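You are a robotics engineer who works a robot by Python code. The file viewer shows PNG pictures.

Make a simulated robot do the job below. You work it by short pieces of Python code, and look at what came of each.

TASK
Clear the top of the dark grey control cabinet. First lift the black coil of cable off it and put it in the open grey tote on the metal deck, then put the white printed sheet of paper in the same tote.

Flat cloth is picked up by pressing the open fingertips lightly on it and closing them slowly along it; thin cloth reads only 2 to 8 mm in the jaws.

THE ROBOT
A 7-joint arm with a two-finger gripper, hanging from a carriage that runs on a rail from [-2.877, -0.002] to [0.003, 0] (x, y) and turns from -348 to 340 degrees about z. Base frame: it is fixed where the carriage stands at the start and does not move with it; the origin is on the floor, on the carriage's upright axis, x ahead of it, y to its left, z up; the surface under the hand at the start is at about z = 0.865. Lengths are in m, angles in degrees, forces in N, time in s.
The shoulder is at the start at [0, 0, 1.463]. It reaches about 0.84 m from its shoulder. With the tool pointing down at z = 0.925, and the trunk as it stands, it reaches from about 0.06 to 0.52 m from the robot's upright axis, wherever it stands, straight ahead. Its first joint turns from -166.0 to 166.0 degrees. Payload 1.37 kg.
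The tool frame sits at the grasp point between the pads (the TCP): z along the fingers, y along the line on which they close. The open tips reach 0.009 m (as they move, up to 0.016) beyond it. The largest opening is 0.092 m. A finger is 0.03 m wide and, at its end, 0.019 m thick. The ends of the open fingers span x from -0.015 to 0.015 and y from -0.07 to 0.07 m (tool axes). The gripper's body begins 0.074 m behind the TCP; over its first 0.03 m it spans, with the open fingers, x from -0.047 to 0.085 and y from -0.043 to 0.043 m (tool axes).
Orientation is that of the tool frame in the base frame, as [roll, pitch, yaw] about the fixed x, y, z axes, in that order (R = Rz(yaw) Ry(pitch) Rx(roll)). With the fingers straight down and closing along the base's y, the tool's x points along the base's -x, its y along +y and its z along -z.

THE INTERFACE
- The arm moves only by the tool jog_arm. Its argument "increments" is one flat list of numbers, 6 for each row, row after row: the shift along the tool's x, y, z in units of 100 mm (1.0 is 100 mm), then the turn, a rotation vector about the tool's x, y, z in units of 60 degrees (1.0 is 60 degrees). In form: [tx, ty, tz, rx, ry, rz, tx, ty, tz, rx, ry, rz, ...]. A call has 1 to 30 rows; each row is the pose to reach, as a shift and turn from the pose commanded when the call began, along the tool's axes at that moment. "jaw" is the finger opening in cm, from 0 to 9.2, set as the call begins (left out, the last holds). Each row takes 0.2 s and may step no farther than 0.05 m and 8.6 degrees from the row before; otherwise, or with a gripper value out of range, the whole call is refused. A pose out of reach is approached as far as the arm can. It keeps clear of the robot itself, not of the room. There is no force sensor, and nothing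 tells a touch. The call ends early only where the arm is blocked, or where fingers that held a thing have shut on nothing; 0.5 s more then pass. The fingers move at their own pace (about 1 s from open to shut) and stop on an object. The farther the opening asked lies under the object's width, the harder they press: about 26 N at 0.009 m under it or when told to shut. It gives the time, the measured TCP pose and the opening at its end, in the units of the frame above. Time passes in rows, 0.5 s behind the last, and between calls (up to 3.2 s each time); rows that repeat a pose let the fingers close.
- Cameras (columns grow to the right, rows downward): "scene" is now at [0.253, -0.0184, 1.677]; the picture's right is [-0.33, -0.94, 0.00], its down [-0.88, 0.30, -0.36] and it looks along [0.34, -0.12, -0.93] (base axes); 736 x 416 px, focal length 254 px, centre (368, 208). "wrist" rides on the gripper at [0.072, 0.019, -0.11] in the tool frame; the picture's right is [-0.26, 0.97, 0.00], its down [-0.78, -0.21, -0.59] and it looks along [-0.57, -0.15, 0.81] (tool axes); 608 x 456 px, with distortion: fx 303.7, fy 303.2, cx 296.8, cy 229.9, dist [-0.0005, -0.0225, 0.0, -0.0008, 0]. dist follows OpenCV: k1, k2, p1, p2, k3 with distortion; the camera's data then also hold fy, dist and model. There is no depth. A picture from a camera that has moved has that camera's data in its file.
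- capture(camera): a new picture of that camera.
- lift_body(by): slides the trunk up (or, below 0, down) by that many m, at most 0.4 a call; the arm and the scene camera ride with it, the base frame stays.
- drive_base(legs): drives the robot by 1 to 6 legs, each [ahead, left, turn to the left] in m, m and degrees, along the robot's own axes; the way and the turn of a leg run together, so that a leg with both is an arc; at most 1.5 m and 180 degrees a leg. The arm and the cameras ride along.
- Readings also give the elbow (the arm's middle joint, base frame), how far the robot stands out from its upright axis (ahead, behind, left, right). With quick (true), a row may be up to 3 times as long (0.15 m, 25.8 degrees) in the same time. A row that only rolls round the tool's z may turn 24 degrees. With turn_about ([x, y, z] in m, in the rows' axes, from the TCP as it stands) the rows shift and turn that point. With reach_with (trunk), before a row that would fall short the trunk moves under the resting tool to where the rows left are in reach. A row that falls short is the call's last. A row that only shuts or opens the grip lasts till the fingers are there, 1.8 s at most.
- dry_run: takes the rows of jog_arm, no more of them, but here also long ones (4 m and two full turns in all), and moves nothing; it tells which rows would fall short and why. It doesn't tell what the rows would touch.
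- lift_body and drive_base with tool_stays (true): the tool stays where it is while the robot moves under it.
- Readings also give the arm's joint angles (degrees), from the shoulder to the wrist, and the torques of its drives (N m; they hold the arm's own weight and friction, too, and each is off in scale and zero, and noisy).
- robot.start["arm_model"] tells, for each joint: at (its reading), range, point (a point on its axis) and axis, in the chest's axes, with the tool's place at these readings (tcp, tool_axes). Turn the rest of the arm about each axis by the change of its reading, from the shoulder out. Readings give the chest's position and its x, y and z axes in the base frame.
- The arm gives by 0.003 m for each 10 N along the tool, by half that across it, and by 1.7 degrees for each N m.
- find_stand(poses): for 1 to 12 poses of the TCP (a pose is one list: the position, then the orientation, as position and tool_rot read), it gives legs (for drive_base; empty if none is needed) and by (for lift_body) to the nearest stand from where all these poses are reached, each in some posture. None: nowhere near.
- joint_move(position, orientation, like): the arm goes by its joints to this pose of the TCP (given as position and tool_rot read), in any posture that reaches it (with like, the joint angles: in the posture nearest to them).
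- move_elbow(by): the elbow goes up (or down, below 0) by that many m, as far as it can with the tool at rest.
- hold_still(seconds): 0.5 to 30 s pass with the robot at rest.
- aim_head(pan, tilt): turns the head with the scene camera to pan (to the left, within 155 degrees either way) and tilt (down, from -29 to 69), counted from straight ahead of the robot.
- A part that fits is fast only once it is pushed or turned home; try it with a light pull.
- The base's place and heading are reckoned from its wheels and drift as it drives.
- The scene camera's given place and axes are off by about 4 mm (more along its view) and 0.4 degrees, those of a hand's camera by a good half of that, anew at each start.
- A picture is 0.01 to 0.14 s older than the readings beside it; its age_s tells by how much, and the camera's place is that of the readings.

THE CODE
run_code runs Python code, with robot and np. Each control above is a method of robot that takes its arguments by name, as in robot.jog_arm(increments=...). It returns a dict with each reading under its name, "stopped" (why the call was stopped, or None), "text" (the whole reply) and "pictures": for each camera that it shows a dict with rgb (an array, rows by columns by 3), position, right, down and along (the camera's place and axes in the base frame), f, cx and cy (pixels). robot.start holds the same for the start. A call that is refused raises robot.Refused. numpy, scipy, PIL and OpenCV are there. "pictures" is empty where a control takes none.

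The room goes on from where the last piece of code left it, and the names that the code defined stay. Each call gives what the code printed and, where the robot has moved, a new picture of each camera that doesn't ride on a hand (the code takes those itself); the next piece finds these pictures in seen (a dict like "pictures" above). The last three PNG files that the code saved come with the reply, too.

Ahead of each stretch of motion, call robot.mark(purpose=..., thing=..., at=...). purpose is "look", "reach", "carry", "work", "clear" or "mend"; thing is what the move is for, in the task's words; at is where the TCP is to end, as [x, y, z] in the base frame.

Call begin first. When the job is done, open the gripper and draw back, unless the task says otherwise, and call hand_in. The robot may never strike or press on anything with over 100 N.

Request:
begin()

```text
The code runs in /workdir/runs/start0.
clock: 0.0
position: [0.4269, -0.0158, 1.0555]
tool_rot: [179.9, -0.1, -180.0]
gripper_width: 0.0915
joint angles: [-6.1, 16.0, 10.6, 88.2, 0.0, -114.7, 6.1]
joint torques: [-0.11, 12.52, 12.23, 5.1, -0.5, 0.1, -0.11]
elbow: [0.1434, 0.0134, 1.1885]
trunk travel left (down, up): [-0.502, 0.158]
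robot x, y, heading: [0.0002, -0.0006, 0.1]
stands out: [0.474, 0.094, 0.104, 0.127]
chest position: [-0.0005, 0.0008, 1.4629]
chest axes: [[1.0, 0.0, 0.0], [0.0, 1.0, 0.0], [0.0, 0.0, 1.0]]
head pan, tilt: [-19.1, 68.8]
at 0 s; pictures: scene
```

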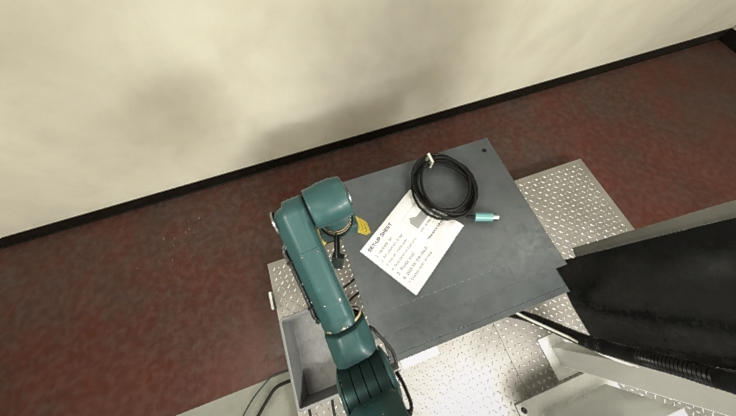

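```python
from PIL import Image
import cv2
s=robot.start
for k,v in s.items():
    if k not in('pictures',): print(k,v)
p=s['pictures']['scene']
print({k:v for k,v in p.items() if k!='rgb'})
def save(p,name,crop=None,z=2):
    im=Image.fromarray(p['rgb'])
    if crop: im=im.crop(crop)
    im=im.resize((int(im.width*z),int(im.height*z)),Image.LANCZOS); im.save(name)
save(p,'a.png',(240,110,600,416),4)
w=robot.capture(camera='wrist'); 
pw=w['pictures']['wrist']; print({k:v for k,v in pw.items() if k!='rgb'})
save(pw,'w.png')
S0=p;W0=pw
```

```text
stopped None
text clock: 0.0
position: [0.4269, -0.0158, 1.0555]
tool_rot: [179.9, -0.1, -180.0]
gripper_width: 0.0915
joint angles: [-6.1, 16.0, 10.6, 88.2, 0.0, -114.7, 6.1]
joint torques: [-0.11, 12.52, 12.23, 5.1, -0.5, 0.1, -0.11]
elbow: [0.1434, 0.0134, 1.1885]
trunk travel left (down, up): [-0.502, 0.158]
robot x, y, heading: [0.0002, -0.0006, 0.1]
stands out: [0.474, 0.094, 0.104, 0.127]
chest position: [-0.0005, 0.0008, 1.4629]
chest axes: [[1.0, 0.0, 0.0], [0.0, 1.0, 0.0], [0.0, 0.0, 1.0]]
head pan, tilt: [-19.1, 68.8]
clock 0.0
position [0.4269, -0.0158, 1.0555]
tool_rot [179.9, -0.1, -180.0]
gripper_width 0.0915
joint angles [-6.1, 16.0, 10.6, 88.2, 0.0, -114.7, 6.1]
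joint torques [-0.11, 12.52, 12.23, 5.1, -0.5, 0.1, -0.11]
elbow [0.1434, 0.0134, 1.1885]
trunk travel left (down, up) [-0.502, 0.158]
robot x, y, heading [0.0002, -0.0006, 0.1]
stands out [0.474, 0.094, 0.104, 0.127]
chest position [-0.0005, 0.0008, 1.4629]
chest axes [[1.0, 0.0, 0.0], [0.0, 1.0, 0.0], [0.0, 0.0, 1.0]]
head pan, tilt [-19.1, 68.8]
arm_model {'at': [-6.11, 15.98, 10.59, 88.17, 0.0, -114.73, 6.11], 'range': [[-164.0, 164.0], [-66.0, 124.0], [-26.0, 95.0], [2.0, 147.0], [-164.0, 164.0], [-115.0, 115.0], [-172.0, 172.0]], 'point': [[0.0, 0.0, 0.0983], [0.0, 0.0, 0.0], [0.0427, 0.0046, -0.1498], [0.1432, 0.0153, -0.2736], [0.2419, 0.0259, -0.2664], [0.4272, -0.015, -0.1835], [0.4272, -0.015, -0.2535]], 'axis': [[0.0, 0.0, -1.0], [0.1065, -0.9943, 0.0], [0.1065, -0.9943, 0.0], [0.1065, -0.9943, 0.0], [0.9031, 0.0967, 0.4185], [0.1065, -0.9943, 0.0], [0.0001, 0.0, -1.0]], 'slides': [False, False, False, False, False, False, False], 'tcp': [0.4272, -0.015, -0.4065], 'tool_axes': [[-1.0, 0.0, -0.0001], [0.0, 1.0, 0.0], [0.0001, 0.0, -1.0]]}
{'position': array([ 0.253 , -0.0184,  1.677 ]), 'right': array([-0.3271, -0.945 ,  0.    ]), 'down': array([-0.8808,  0.3049, -0.3624]), 'along': array([ 0.3424, -0.1185, -0.932 ]), 'f': 253.8, 'cx': 368.0, 'cy': 208.0, 'age_s': 0.032}
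{'position': array([0.3572, 0.0032, 1.1675]), 'right': array([ 2.618e-01,  9.652e-01, -8.000e-04]), 'down': array([ 0.7797, -0.211 ,  0.5896]), 'along': array([ 0.5688, -0.155 , -0.8077]), 'f': 303.7, 'cx': 296.8, 'cy': 229.9, 'fy': 303.2, 'dist': array([-0.0005, -0.0225,  0.    , -0.0008,  0.    ]), 'model': 'radial', 'age_s': 0.041}
at 0 s; pictures: a.png, w.png
```

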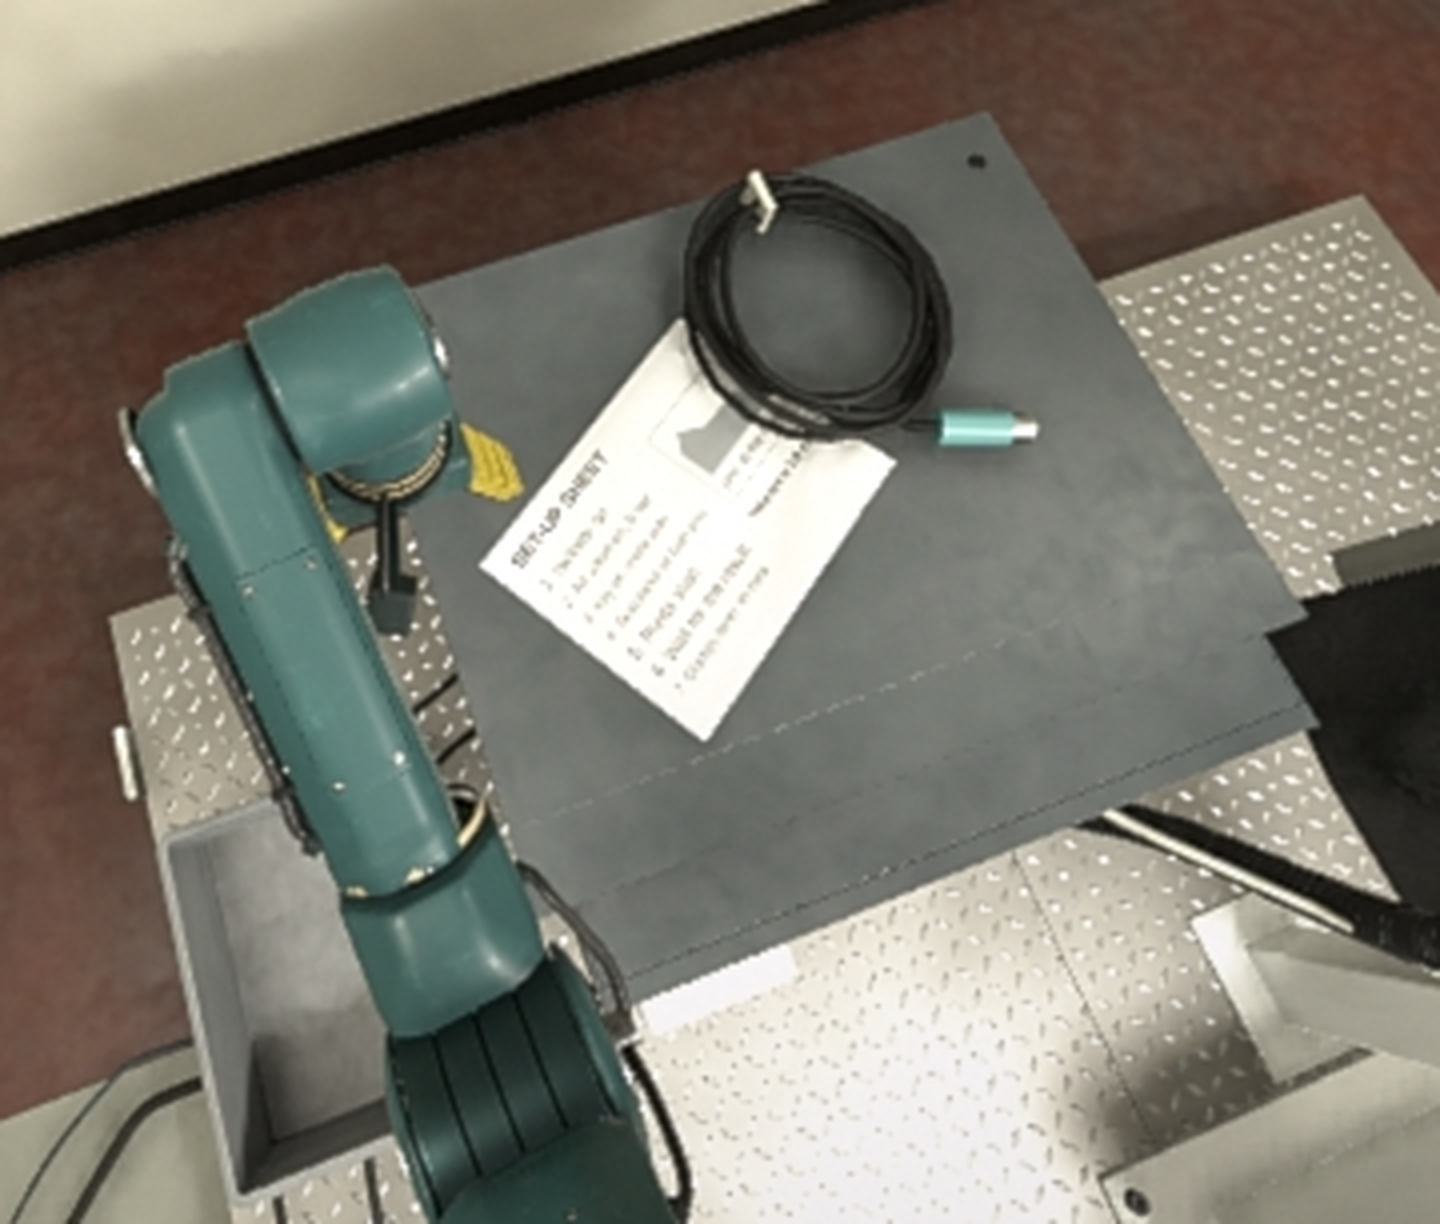

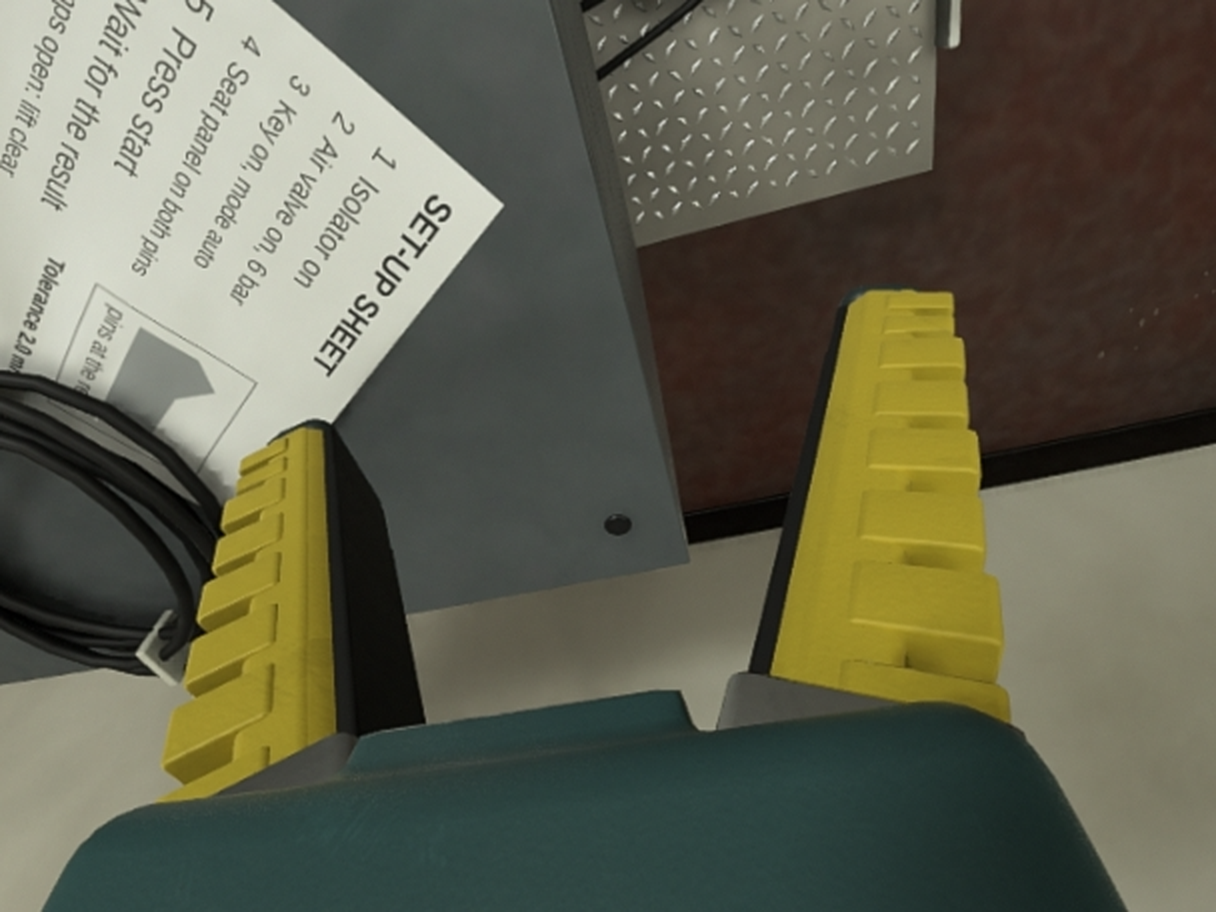

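```python
np.set_printoptions(precision=4,suppress=True)
def ray(p,u,v):
    if 'dist' in p:
        K=np.array([[p['f'],0,p['cx']],[0,p['fy'],p['cy']],[0,0,1]])
        x,y=cv2.undistortPoints(np.array([[[u,v]]],float),K,np.array(p['dist']))[0,0]
    else: x,y=(u-p['cx'])/p['f'],(v-p['cy'])/p['f']
    d=p['along']+x*p['right']+y*p['down']; return np.array(p['position']),d/np.linalg.norm(d)
def onz(p,u,v,z):
    o,d=ray(p,u,v); return o+d*(z-o[2])/d[2]
def tri(*obs):
    A=np.zeros((3,3));b=np.zeros(3);rs=[ray(*o) for o in obs]
    for o,d in rs:
        M=np.eye(3)-np.outer(d,d);A+=M;b+=M@o
    X=np.linalg.solve(A,b)
    return X,[round(float(np.linalg.norm(np.cross(X-o,d))),4) for o,d in rs]
def proj(p,X):
    d=np.array(X)-p['position'];x,y,z=d@p['right'],d@p['down'],d@p['along']
    x/=z;y/=z
    if 'dist' in p:
        k1,k2,p1,p2,k3=p['dist'];r=x*x+y*y;g=1+k1*r+k2*r*r
        x,y=x*g+2*p1*x*y+p2*(r+2*x*x),y*g+p1*(r+2*y*y)+2*p2*x*y
        return np.array([p['cx']+p['f']*x,p['cy']+p['fy']*y])
    return np.array([p['cx']+p['f']*x,p['cy']+p['f']*y])
a=lambda u,v:(240+u/4-.5,110+v/4-.5)
b=lambda u,v:(u/2-.5,v/2-.5)
print('sheet corner',tri((S0,*a(481,567)),(W0,*b(503,206))))
print('deck corner',tri((S0,*a(110,617)),(W0,*b(932,170))))
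print('pic corner',tri((S0,*a(650,438)),(W0,*b(256,383))))
print('tie',tri((S0,*a(755,175)),(W0,*b(140,655))))
print('handle',tri((S0,*a(120,730)),(W0,*b(950,45))))
for n,uv in dict(c1=(481,567),c2=(705,741),c3=(897,462),c4=(683,320),cabFR=(988,113),cabFL=(420,287),cabNR=(1305,610),cabNR2=(1320,725),cabNL=(630,1005),line1=(520,835),line1b=(1110,600),coilL=(685,290),coilR=(950,320),coilT=(790,175),coilB=(830,440),tie=(762,200),plug0=(940,428),plug1=(1037,428)).items():
    print(n,onz(S0,*a(*uv),0.865))
for n,uv in dict(cabFL=(688,561),cabL=(550,0),c1=(503,206)).items(): print(n,onz(W0,*b(*uv),0.865))
```

```text
sheet corner (array([ 0.4047, -0.0453,  0.9266]), [0.0015, 0.0015])
deck corner (array([0.7057, 0.5067, 0.0396]), [0.0009, 0.0009])
pic corner (array([ 0.4672, -0.214 ,  0.8797]), [0.0047, 0.0047])
tie (array([ 0.6378, -0.389 ,  0.914 ]), [0.021, 0.021])
handle (array([0.5222, 0.5142, 0.0708]), [0.0024, 0.0024])
c1 [ 0.4188 -0.0477  0.865 ]
c2 [ 0.2375 -0.1661  0.865 ]
c3 [ 0.3889 -0.4044  0.865 ]
c4 [ 0.5688 -0.2856  0.865 ]
cabFR [ 0.6762 -0.6473  0.865 ]
cabFL [ 0.6759 -0.0758  0.865 ]
cabNR [ 0.1726 -0.654   0.865 ]
cabNR2 [ 0.0949 -0.6133  0.865 ]
cabNL [ 0.0941 -0.0487  0.865 ]
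line1 [ 0.2216 -0.0122  0.865 ]
line1b [ 0.2301 -0.5121  0.865 ]
coilL [ 0.5956 -0.2987  0.865 ]
coilR [ 0.4916 -0.5085  0.865 ]
coilT [ 0.6748 -0.438   0.865 ]
coilB [ 0.4248 -0.3599  0.865 ]
tie [ 0.6585 -0.402   0.865 ]
plug0 [ 0.4041 -0.4526  0.865 ]
plug1 [ 0.3772 -0.5302  0.865 ]
cabFL [ 0.6714 -0.0144  0.865 ]
cabL [ 0.3457 -0.0123  0.865 ]
c1 [ 0.4149 -0.0575  0.865 ]
at 0 s; pictures: none, as the robot has not moved
```

```python
for z in (0.04,0.15,0.25,0.35,0.45):
    print(z,[onz(S0,*a(*uv),z)[:2] for uv in [(163,840),(238,1198),(208,850),(270,1140)]])
ims=[robot.capture(camera='scene')['pictures']['scene'] for i in range(6)]
S0b=dict(ims[0]);S0b['rgb']=np.mean([i['rgb'] for i in ims],0).astype(np.uint8)
def saveg(p,name,crop=None,z=2,g=0.6):
    q=dict(p);q['rgb']=(255*(p['rgb']/255.)**g).astype(np.uint8);save(q,name,crop,z)
saveg(S0b,'coil.png',(395,135,515,240),10)
save(S0b,'tote.png',(250,280,420,416),7)
save(S0b,'full.png',None,2)
```

```text
0.04 [array([0.3558, 0.4949]), array([-0.1045,  0.4917]), array([0.3208, 0.4351]), array([-0.056 ,  0.4361])]
0.15 [array([0.3489, 0.4604]), array([-0.0805,  0.4575]), array([0.3163, 0.4046]), array([-0.0353,  0.4055])]
0.25 [array([0.3426, 0.4291]), array([-0.0587,  0.4263]), array([0.3121, 0.3769]), array([-0.0164,  0.3778])]
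0.35 [array([0.3363, 0.3977]), array([-0.0368,  0.3951]), array([0.308 , 0.3492]), array([0.0025, 0.35  ])]
0.45 [array([0.3301, 0.3664]), array([-0.015,  0.364]), array([0.3038, 0.3215]), array([0.0214, 0.3222])]
at 0 s; pictures: coil.png, tote.png, full.png
```

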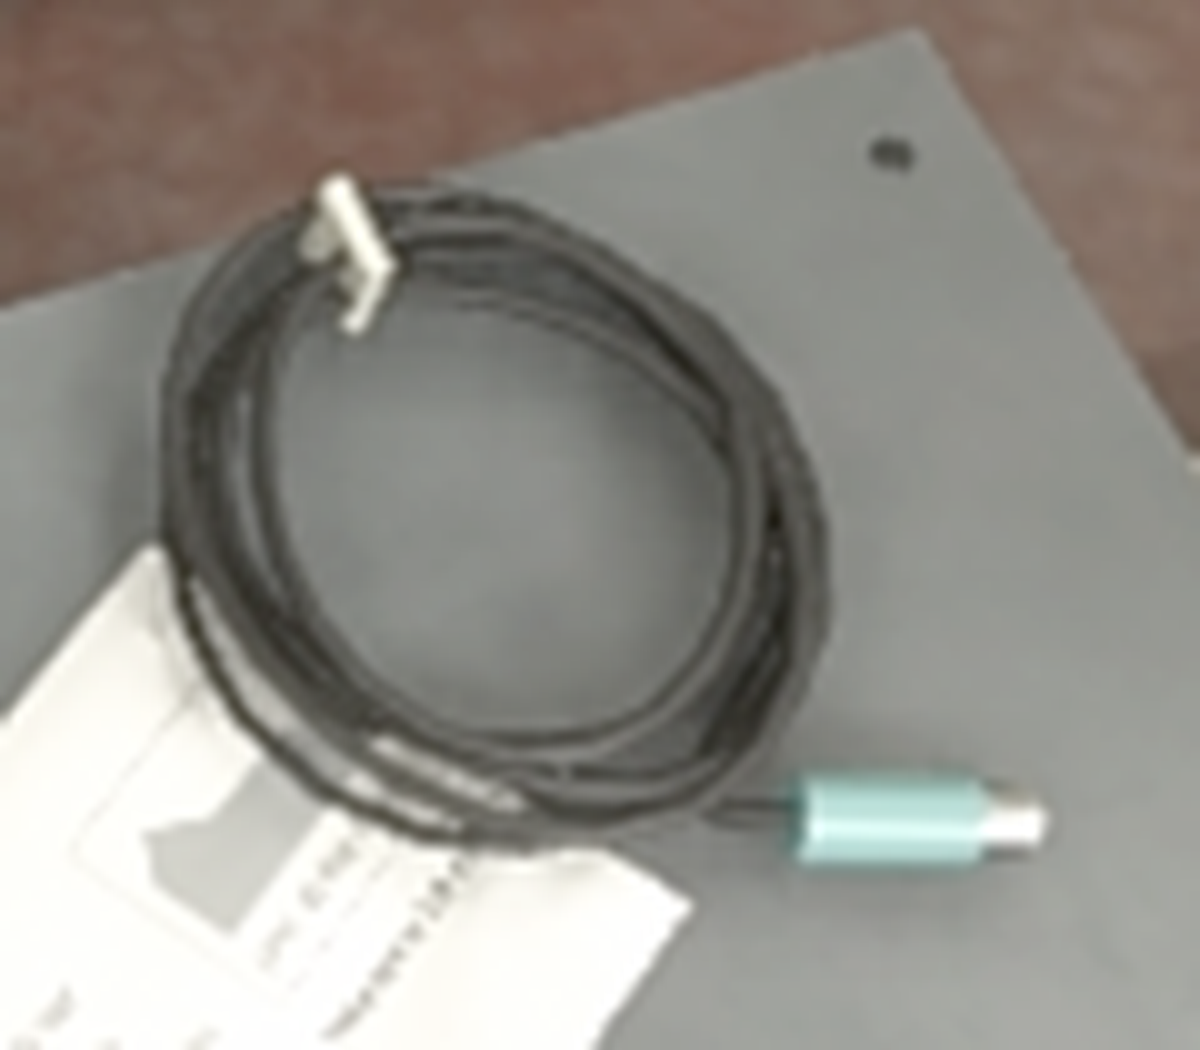

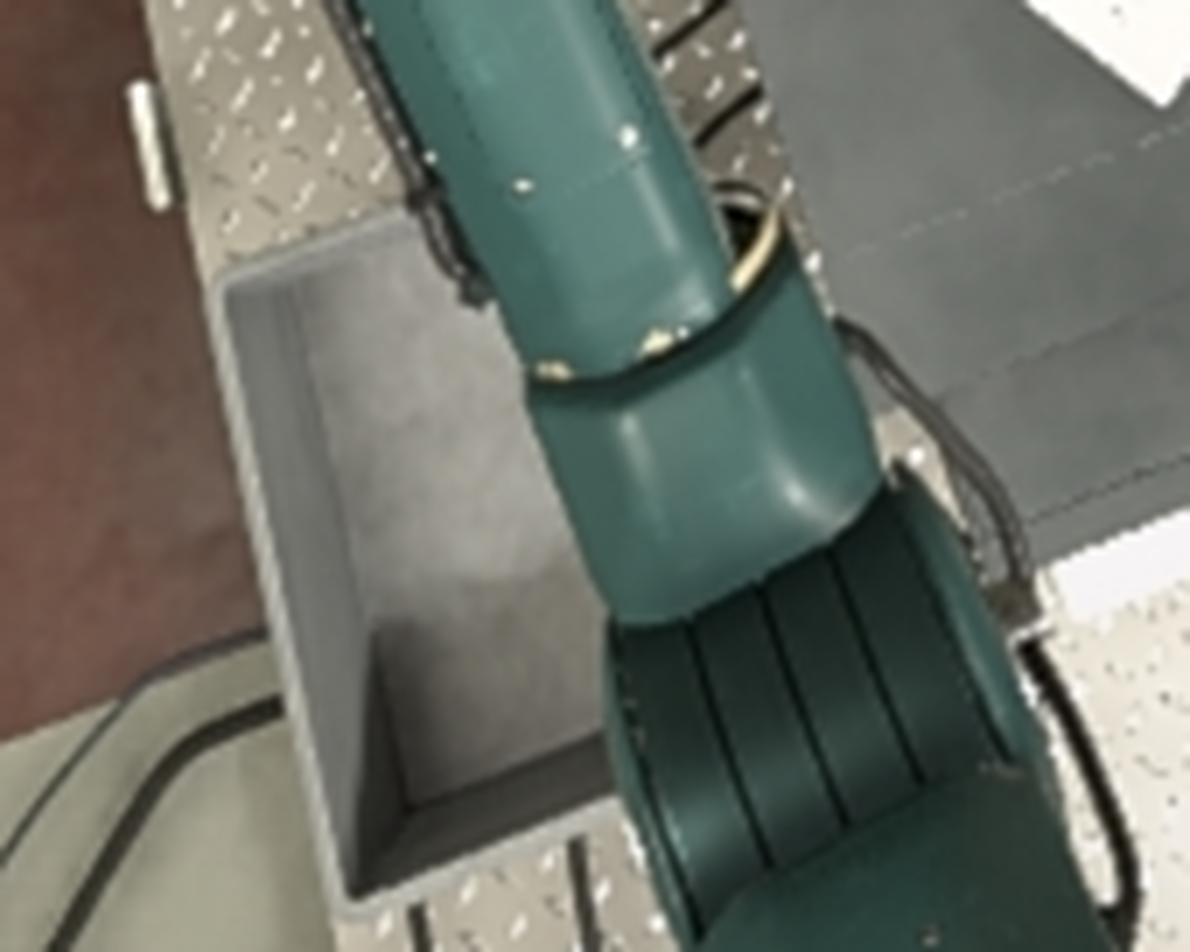

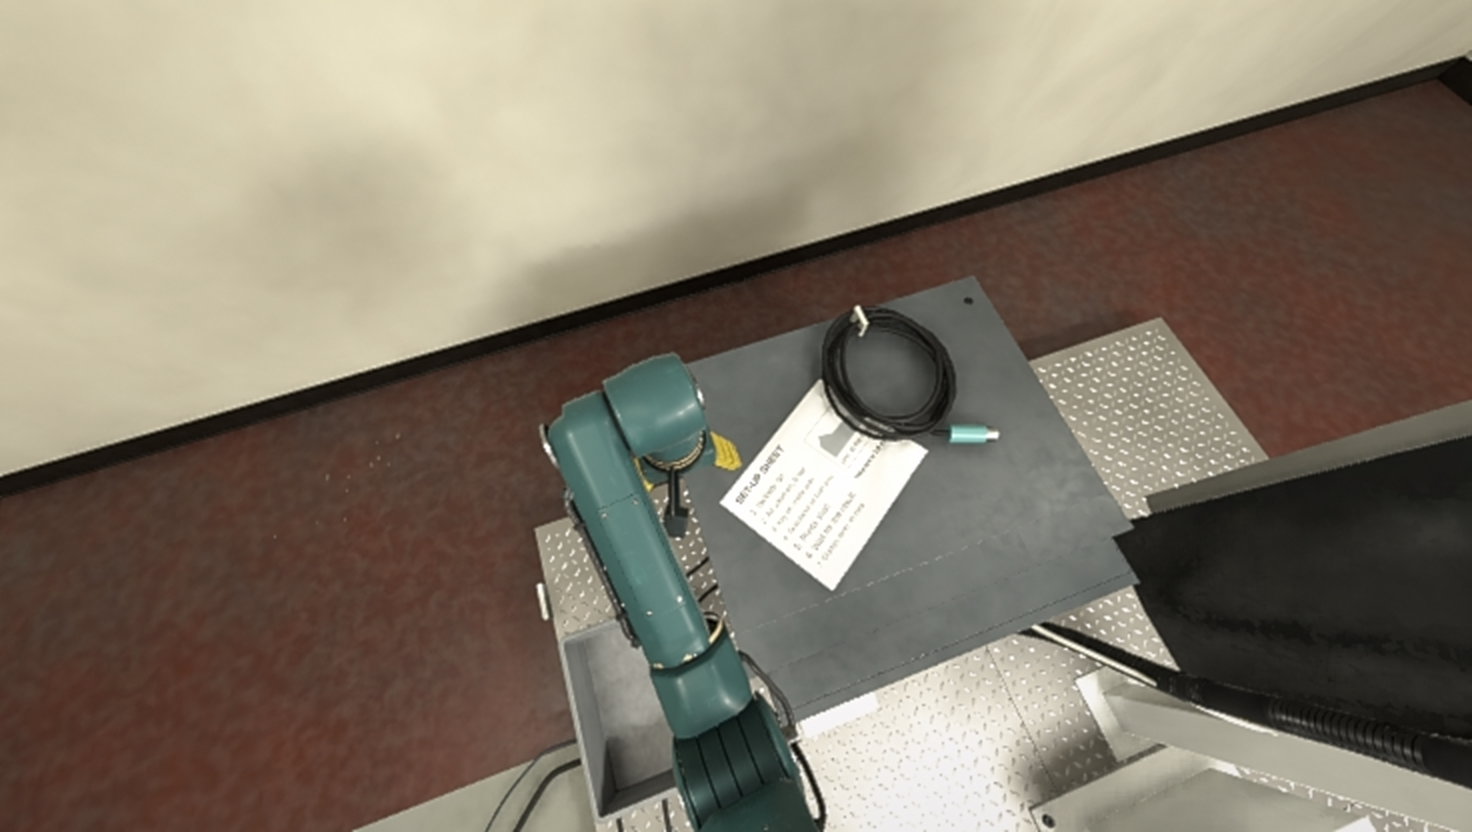

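```python
from scipy.spatial.transform import Rotation as Rot, Slerp
from scipy.interpolate import CubicSpline, PchipInterpolator
from scipy.optimize import least_squares
last=robot.start
def Rof(rpy): return Rot.from_euler('xyz',rpy,degrees=True)
def Rdown(yang,tilt=0,tdir=0):
    # tool y at azimuth yang; fingers lean by tilt toward azimuth tdir
    R=Rot.from_euler('z',yang-90,degrees=True)*Rof([180,0,180])
    t=np.radians(tdir);ax=np.array([np.sin(t),-np.cos(t),0])
    return Rot.from_rotvec(ax*np.radians(tilt))*R
def cur(): return np.array(last['position']),Rof(last['tool_rot'])
def path(wps,step=0.04,astep=7.5,start=None,nmin=2):
    p0,R0=start or cur()
    P=np.array([p0]+[w[0] for w in wps],float);Rs=Rot.concatenate([R0]+[w[1] for w in wps])
    d=[max(np.linalg.norm(P[i+1]-P[i])/step,np.degrees((Rs[i].inv()*Rs[i+1]).magnitude())/astep,1e-3) for i in range(len(wps))]
    t=np.r_[0,np.cumsum(d)];f=PchipInterpolator(t,P) if len(wps)>1 else (lambda u:P[0]+np.outer(u/t[-1],P[1]-P[0]))
    sl=Slerp(t,Rs);n=max(nmin,int(np.ceil(t[-1])))
    while True:
        w=np.ones(n)
        if n>=4: w[0]=w[-1]=0.5
        u=np.clip(np.cumsum(w)/w.sum()*t[-1],0,t[-1]);Q=f(u);RR=sl(u)
        dp=np.linalg.norm(np.diff(np.vstack([p0,Q]),axis=0),axis=1)
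        Ra=Rot.concatenate([R0,RR]);da=np.degrees((Ra[:-1].inv()*Ra[1:]).magnitude())
        if dp.max()<=min(0.049,step*1.2) and da.max()<=min(8.5,astep*1.2): break
        n+=1
    rows=np.hstack([R0.inv().apply(Q-p0)*10,np.degrees((R0.inv()*RR).as_rotvec())/60])
    return rows
def rep(r):
    global last
    last=r
    print({k:r.get(k) for k in ('stopped','clock','position','tool_rot','gripper_width','joint angles','joint torques','elbow','chest position','robot x, y, heading')})
def go(wps,jaw=None,hold=0,kw={},**k):
    rows=path(wps,**k)
    if hold: rows=np.vstack([rows]+[rows[-1:]]*hold)
    assert len(rows)<=30,len(rows)
    args=dict(increments=[float(x) for x in rows.ravel()],**kw)
    if jaw is not None: args['jaw']=jaw
    r=robot.jog_arm(**args);rep(r);return r
def dry(wps,**k):
    rows=path(wps,**k);r=robot.dry_run(increments=[float(x) for x in rows.ravel()]);print(len(rows),'rows',r['text'])
def cap(c,n=1):
    ims=[robot.capture(camera=c)['pictures'][c] for i in range(n)]
    q=dict(ims[0]);q['rgb']=np.mean([i['rgb'] for i in ims],0).astype(np.uint8);return q
def pose(p,R): return [float(x) for x in list(p)+list(R.as_euler('xyz',degrees=True))]
AM=robot.start['arm_model']
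def fk(q,chest):
    pts=np.array(AM['point']+[AM['tcp']],float);ax=np.array(AM['axis'],float);T=np.array(AM['tool_axes'],float)
    for i in range(7):
        R=Rot.from_rotvec(ax[i]/np.linalg.norm(ax[i])*np.radians(q[i]-AM['at'][i]))
        pts[i+1:]=pts[i]+R.apply(pts[i+1:]-pts[i]);T=R.apply(T)
        if i<6: ax[i+1:]=R.apply(ax[i+1:])
    return pts+np.array(chest),T.T
def ortho(p,z,xr,yr,res=0.0005,g=1.0,grid=0.05):
    xs=np.arange(xr[1],xr[0],-res);ys=np.arange(yr[1],yr[0],-res)
    X,Y=np.meshgrid(xs,ys,indexing='ij');P=np.stack([X,Y,np.full_like(X,z)],-1).reshape(-1,3)
    uv=proj(p,P).astype(np.float32)
    im=cv2.remap((255*(p['rgb']/255.)**g).astype(np.uint8),uv[0].reshape(X.shape),uv[1].reshape(X.shape),cv2.INTER_CUBIC)
    o=im.copy()
    for x in np.arange(np.ceil(xr[0]/grid)*grid,xr[1],grid):
        r=int((xr[1]-x)/res);cv2.line(o,(0,r),(im.shape[1],r),(0,255,255),1);cv2.putText(o,'%.2f'%x,(2,r-2),0,0.5,(255,0,0),2)
    for y in np.arange(np.ceil(yr[0]/grid)*grid,yr[1],grid):
        c=int((yr[1]-y)/res);cv2.line(o,(c,0),(c,im.shape[0]),(0,255,255),1);cv2.putText(o,'%.2f'%y,(c+2,14),0,0.5,(255,0,0),2)
    return cv2.addWeighted(im,0.55,o,0.45,0)
Image.fromarray(ortho(S0b,0.885,(0.3,0.72),(-0.6,-0.15),g=0.7)).save('o.png')
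for p,R in [((0.44,-0.38,0.885),Rdown(170)),((0.44,-0.38,0.885),Rdown(170,10,-10)),((0.455,-0.335,0.885),Rdown(144))]:
    print(robot.find_stand(poses=[pose(p,R)])['text'])
dry([((0.43,-0.36,1.15),Rdown(165))])
```

```text
legs: []
by: -0.3
legs: []
by: -0.3
legs: []
by: -0.3
11 rows every row is in reach
at 0 s; pictures: scene, o.png
```

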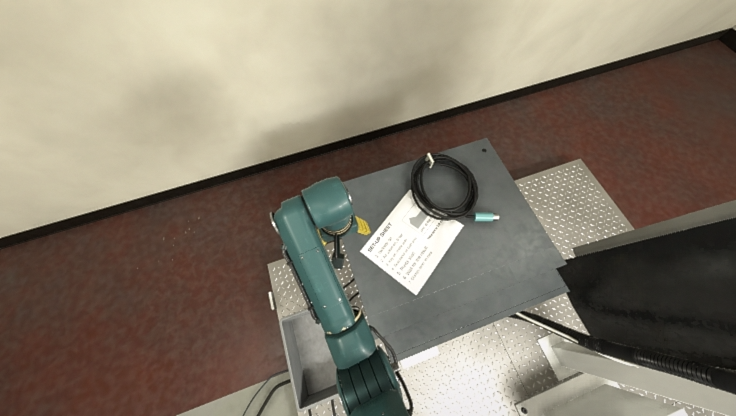

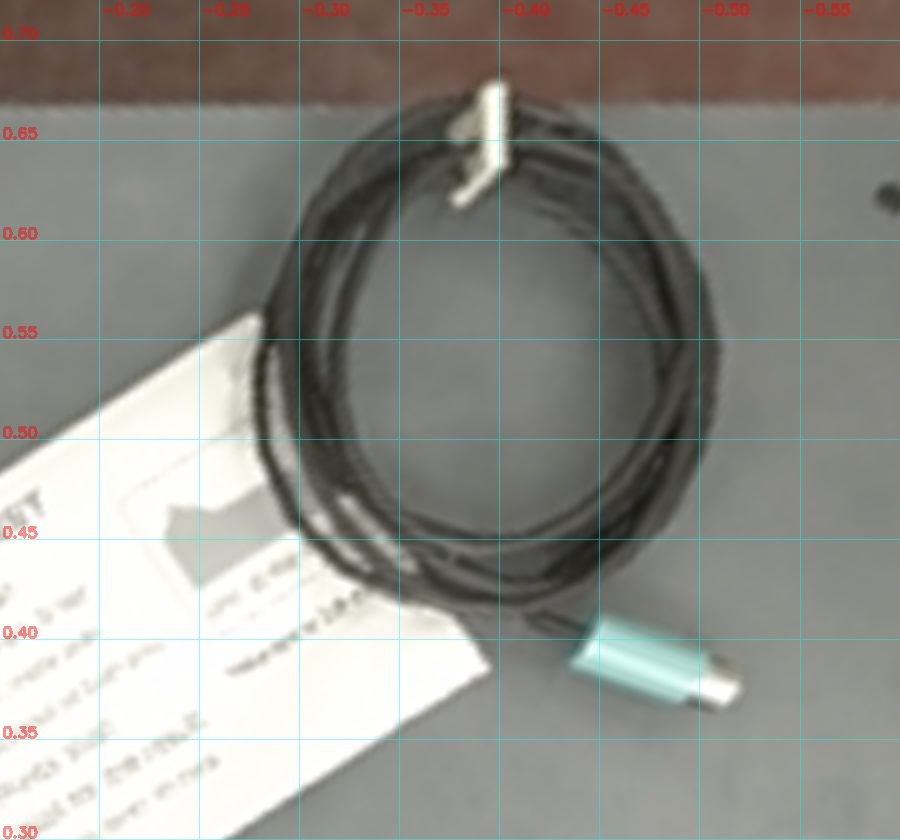

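```python
robot.mark(purpose='reach',thing='black coil of cable',at=[0.433,-0.402,0.885])
wp=[((0.433,-0.402,1.115),Rdown(182))]
dry(wp)
r=go(wp,jaw=7.5)
S1=cap('scene',4);W1=cap('wrist',3)
save(S1,'a.png',(240,110,600,416),4);saveg(W1,'w.png',g=0.75)
```

```text
13 rows every row is in reach
{'stopped': None, 'clock': 3.2, 'position': [0.4338, -0.4032, 1.1175], 'tool_rot': [-180.0, 0.0, -88.0], 'gripper_width': 0.0752, 'joint angles': [37.0, 64.9, -3.3, 32.6, 0.1, -94.2, -129.0], 'joint torques': [-0.17, 19.63, 15.09, 5.89, -0.56, 0.11, -0.09], 'elbow': [0.2366, -0.1803, 1.353], 'chest position': [-0.0004, 0.0007, 1.4629], 'robot x, y, heading': [0.0002, -0.0006, 0.1]}
at 3 s; pictures: scene, a.png, w.png
```

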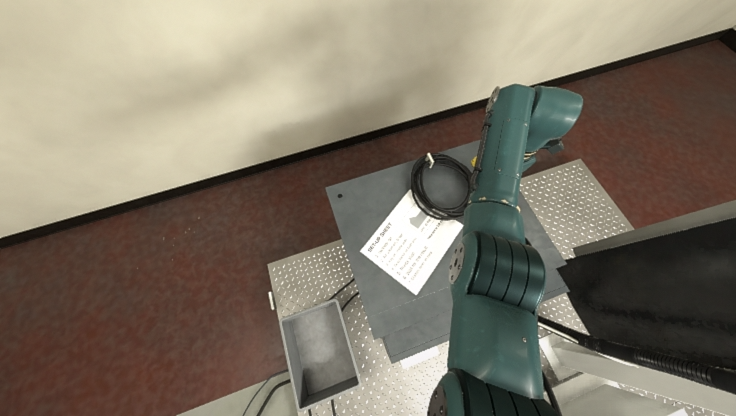

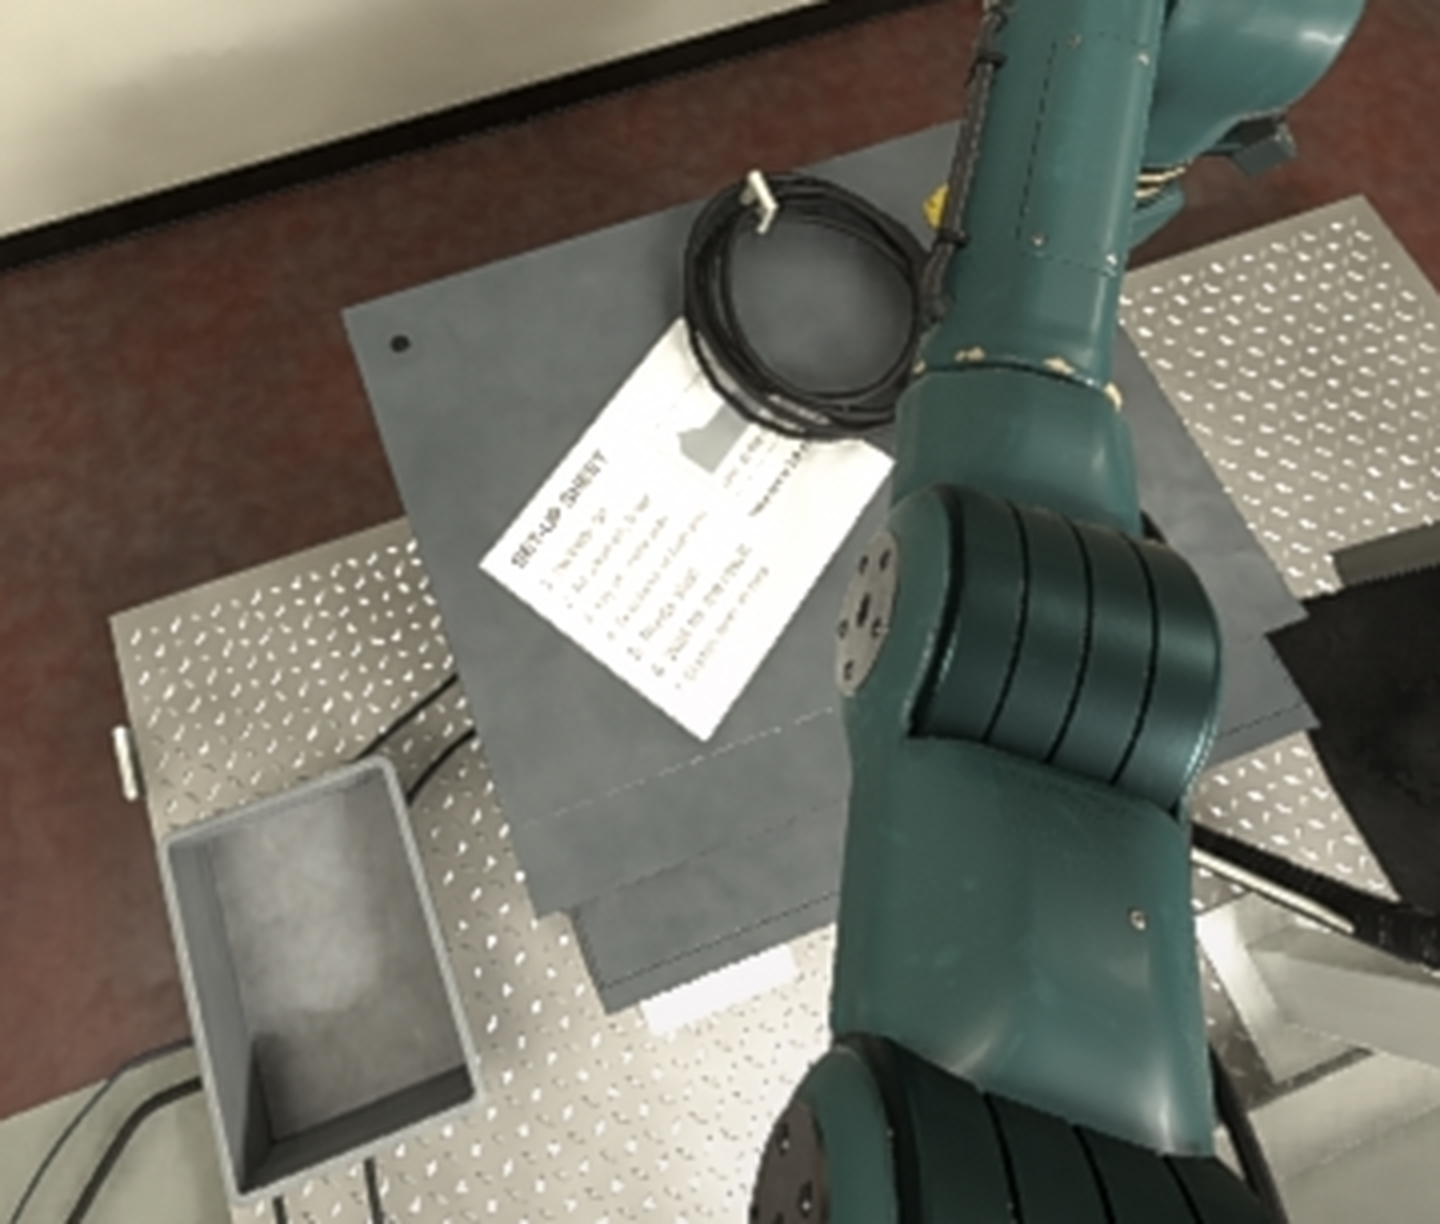

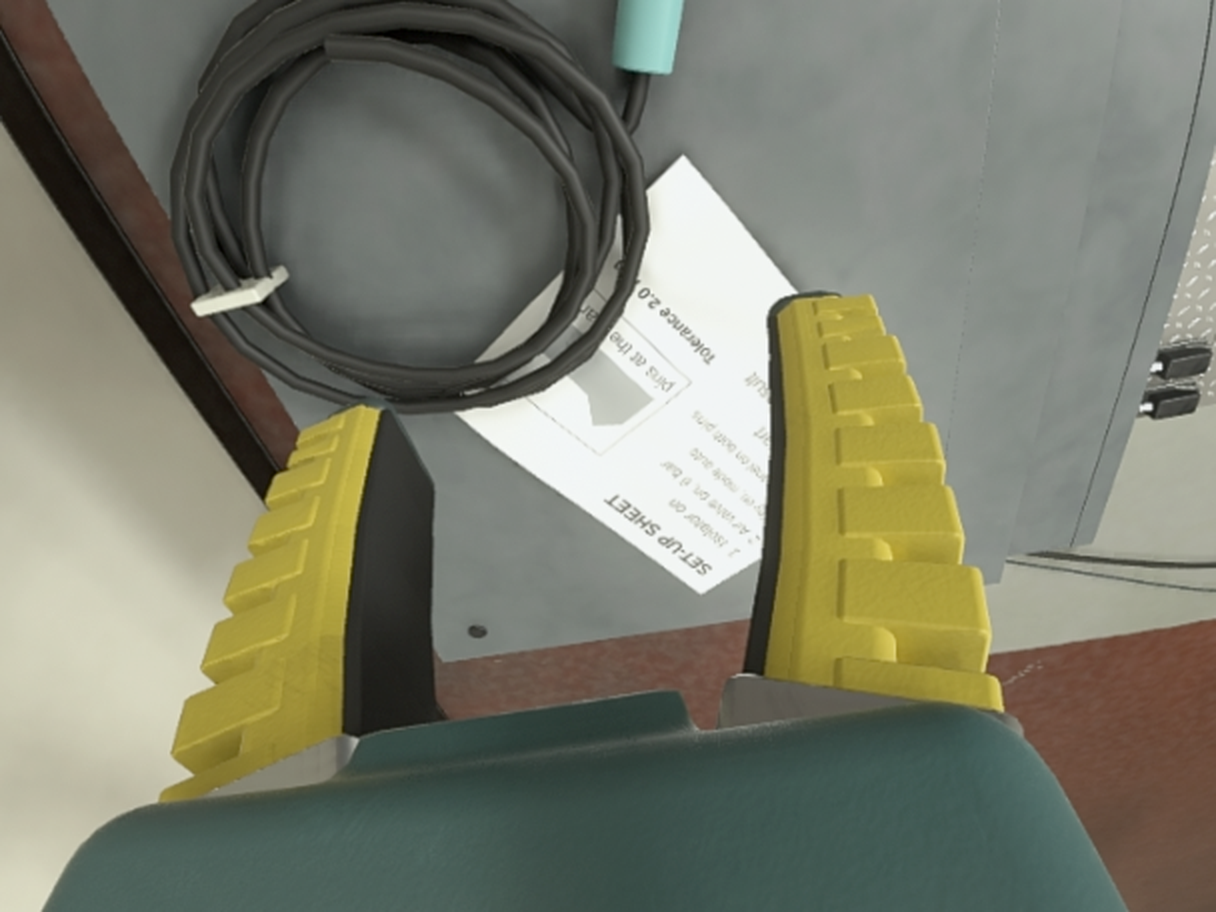

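```python
print('c1',tri((S0,*a(481,567)),(W0,*b(503,206)),(W1,*b(701,595))), tri((W0,*b(503,206)),(W1,*b(701,595))))
print('cabFL',tri((S1,*a(342,312)),(W0,*b(688,561)),(W1,*b(443,661))),tri((W0,*b(688,561)),(W1,*b(443,661))))
print('bolt',tri((S1,*a(400,343)),(W0,*b(618,523)),(W1,*b(477,631))),tri((W0,*b(618,523)),(W1,*b(477,631))))
print('pic',tri((W0,*b(256,383)),(W1,*b(601,455))),tri((W0,*b(96,284)),(W1,*b(691,382))))
print('c3',tri((S0,*a(897,462)),(W1,*b(683,154))))
print('plug',tri((S0,*a(940,428)),(W1,*b(641,70))))
print('tie',tri((W0,*b(140,655)),(W1,*b(195,308))),tri((S0,*a(755,175)),(W1,*b(195,308))))
print('cabNL',tri((S1,*a(538,918)),(W1,*b(1000,583))),tri((S1,*a(608,1015)),(W1,*b(1092,543))))
Image.fromarray(ortho(W1,0.89,(0.3,0.72),(-0.6,-0.15),g=0.7)).save('o.png')
```

```text
c1 (array([ 0.4172, -0.0523,  0.8685]), [0.0048, 0.0054, 0.0021]) (array([ 0.4166, -0.0561,  0.8704]), [0.0027, 0.0027])
cabFL (array([ 0.6768, -0.009 ,  0.8625]), [0.0057, 0.0059, 0.0024]) (array([ 0.6744, -0.0141,  0.8656]), [0.0026, 0.0026])
bolt (array([ 0.6277, -0.0483,  0.8653]), [0.0052, 0.006, 0.0017]) (array([ 0.625 , -0.0526,  0.8679]), [0.0028, 0.0028])
pic (array([ 0.4687, -0.2221,  0.8692]), [0.0024, 0.0024]) (array([ 0.3965, -0.2675,  0.8703]), [0.0026, 0.0026])
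c3 (array([ 0.3862, -0.4043,  0.8671]), [0.0025, 0.0025])
plug (array([ 0.4007, -0.4482,  0.8744]), [0.0017, 0.0017])
tie (array([ 0.6376, -0.4036,  0.9132]), [0.0166, 0.0166]) (array([ 0.6722, -0.3944,  0.893 ]), [0.0015, 0.0015])
cabNL (array([ 0.165 , -0.0074,  0.8682]), [0.0016, 0.0016]) (array([ 0.0915, -0.0334,  0.8626]), [0.0019, 0.0019])
at 3 s; pictures: o.png
```

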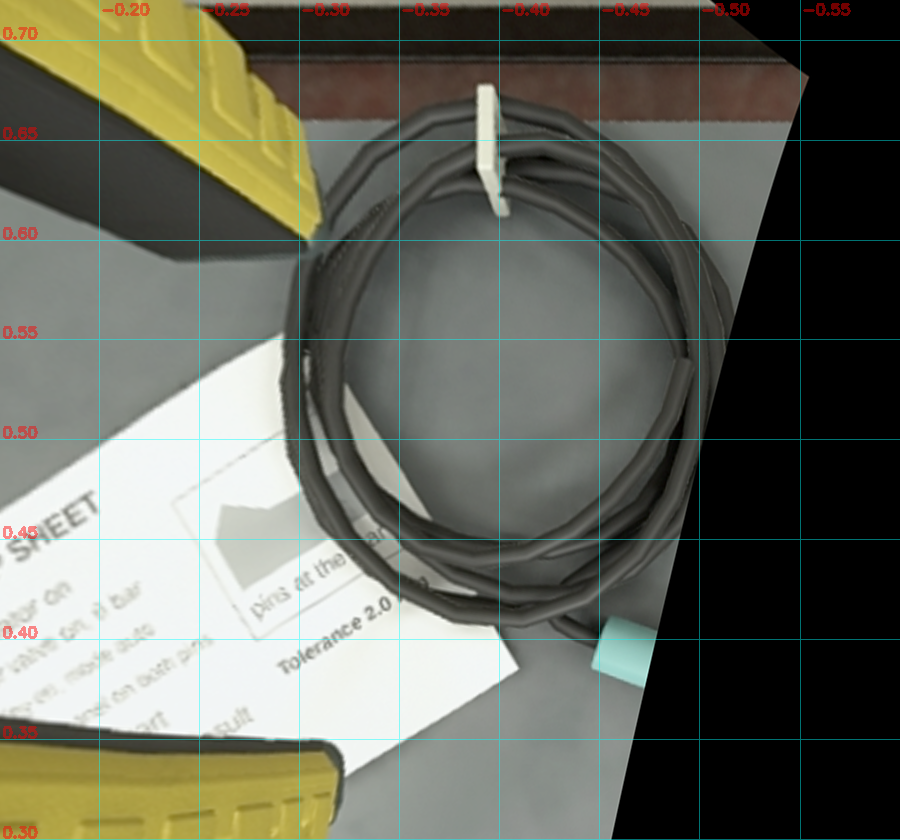

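```python
r=robot.lift_body(by=-0.17);rep(r)
S2=cap('scene',4);W2=cap('wrist',3)
print(S2['position'])
save(S2,'a.png',(240,110,600,416),4);saveg(W2,'w.png',g=0.75)
Image.fromarray(ortho(W2,0.89,(0.3,0.72),(-0.6,-0.15),g=0.7)).save('o.png')
```

```text
{'stopped': None, 'clock': 5.9, 'position': [0.434, -0.402, 0.9477], 'tool_rot': [-179.9, 0.0, -88.1], 'gripper_width': 0.0752, 'joint angles': [37.0, 65.4, -4.6, 33.5, 0.0, -94.1, -128.9], 'joint torques': [-0.27, 21.3, 14.64, 5.25, -0.6, 0.17, -0.11], 'elbow': [0.2361, -0.1779, 1.1812], 'chest position': [-0.0003, 0.0001, 1.2937], 'robot x, y, heading': [0.0002, -0.0006, 0.1]}
[ 0.253  -0.0184  1.5082]
at 6 s; pictures: scene, a.png, w.png, o.png
```

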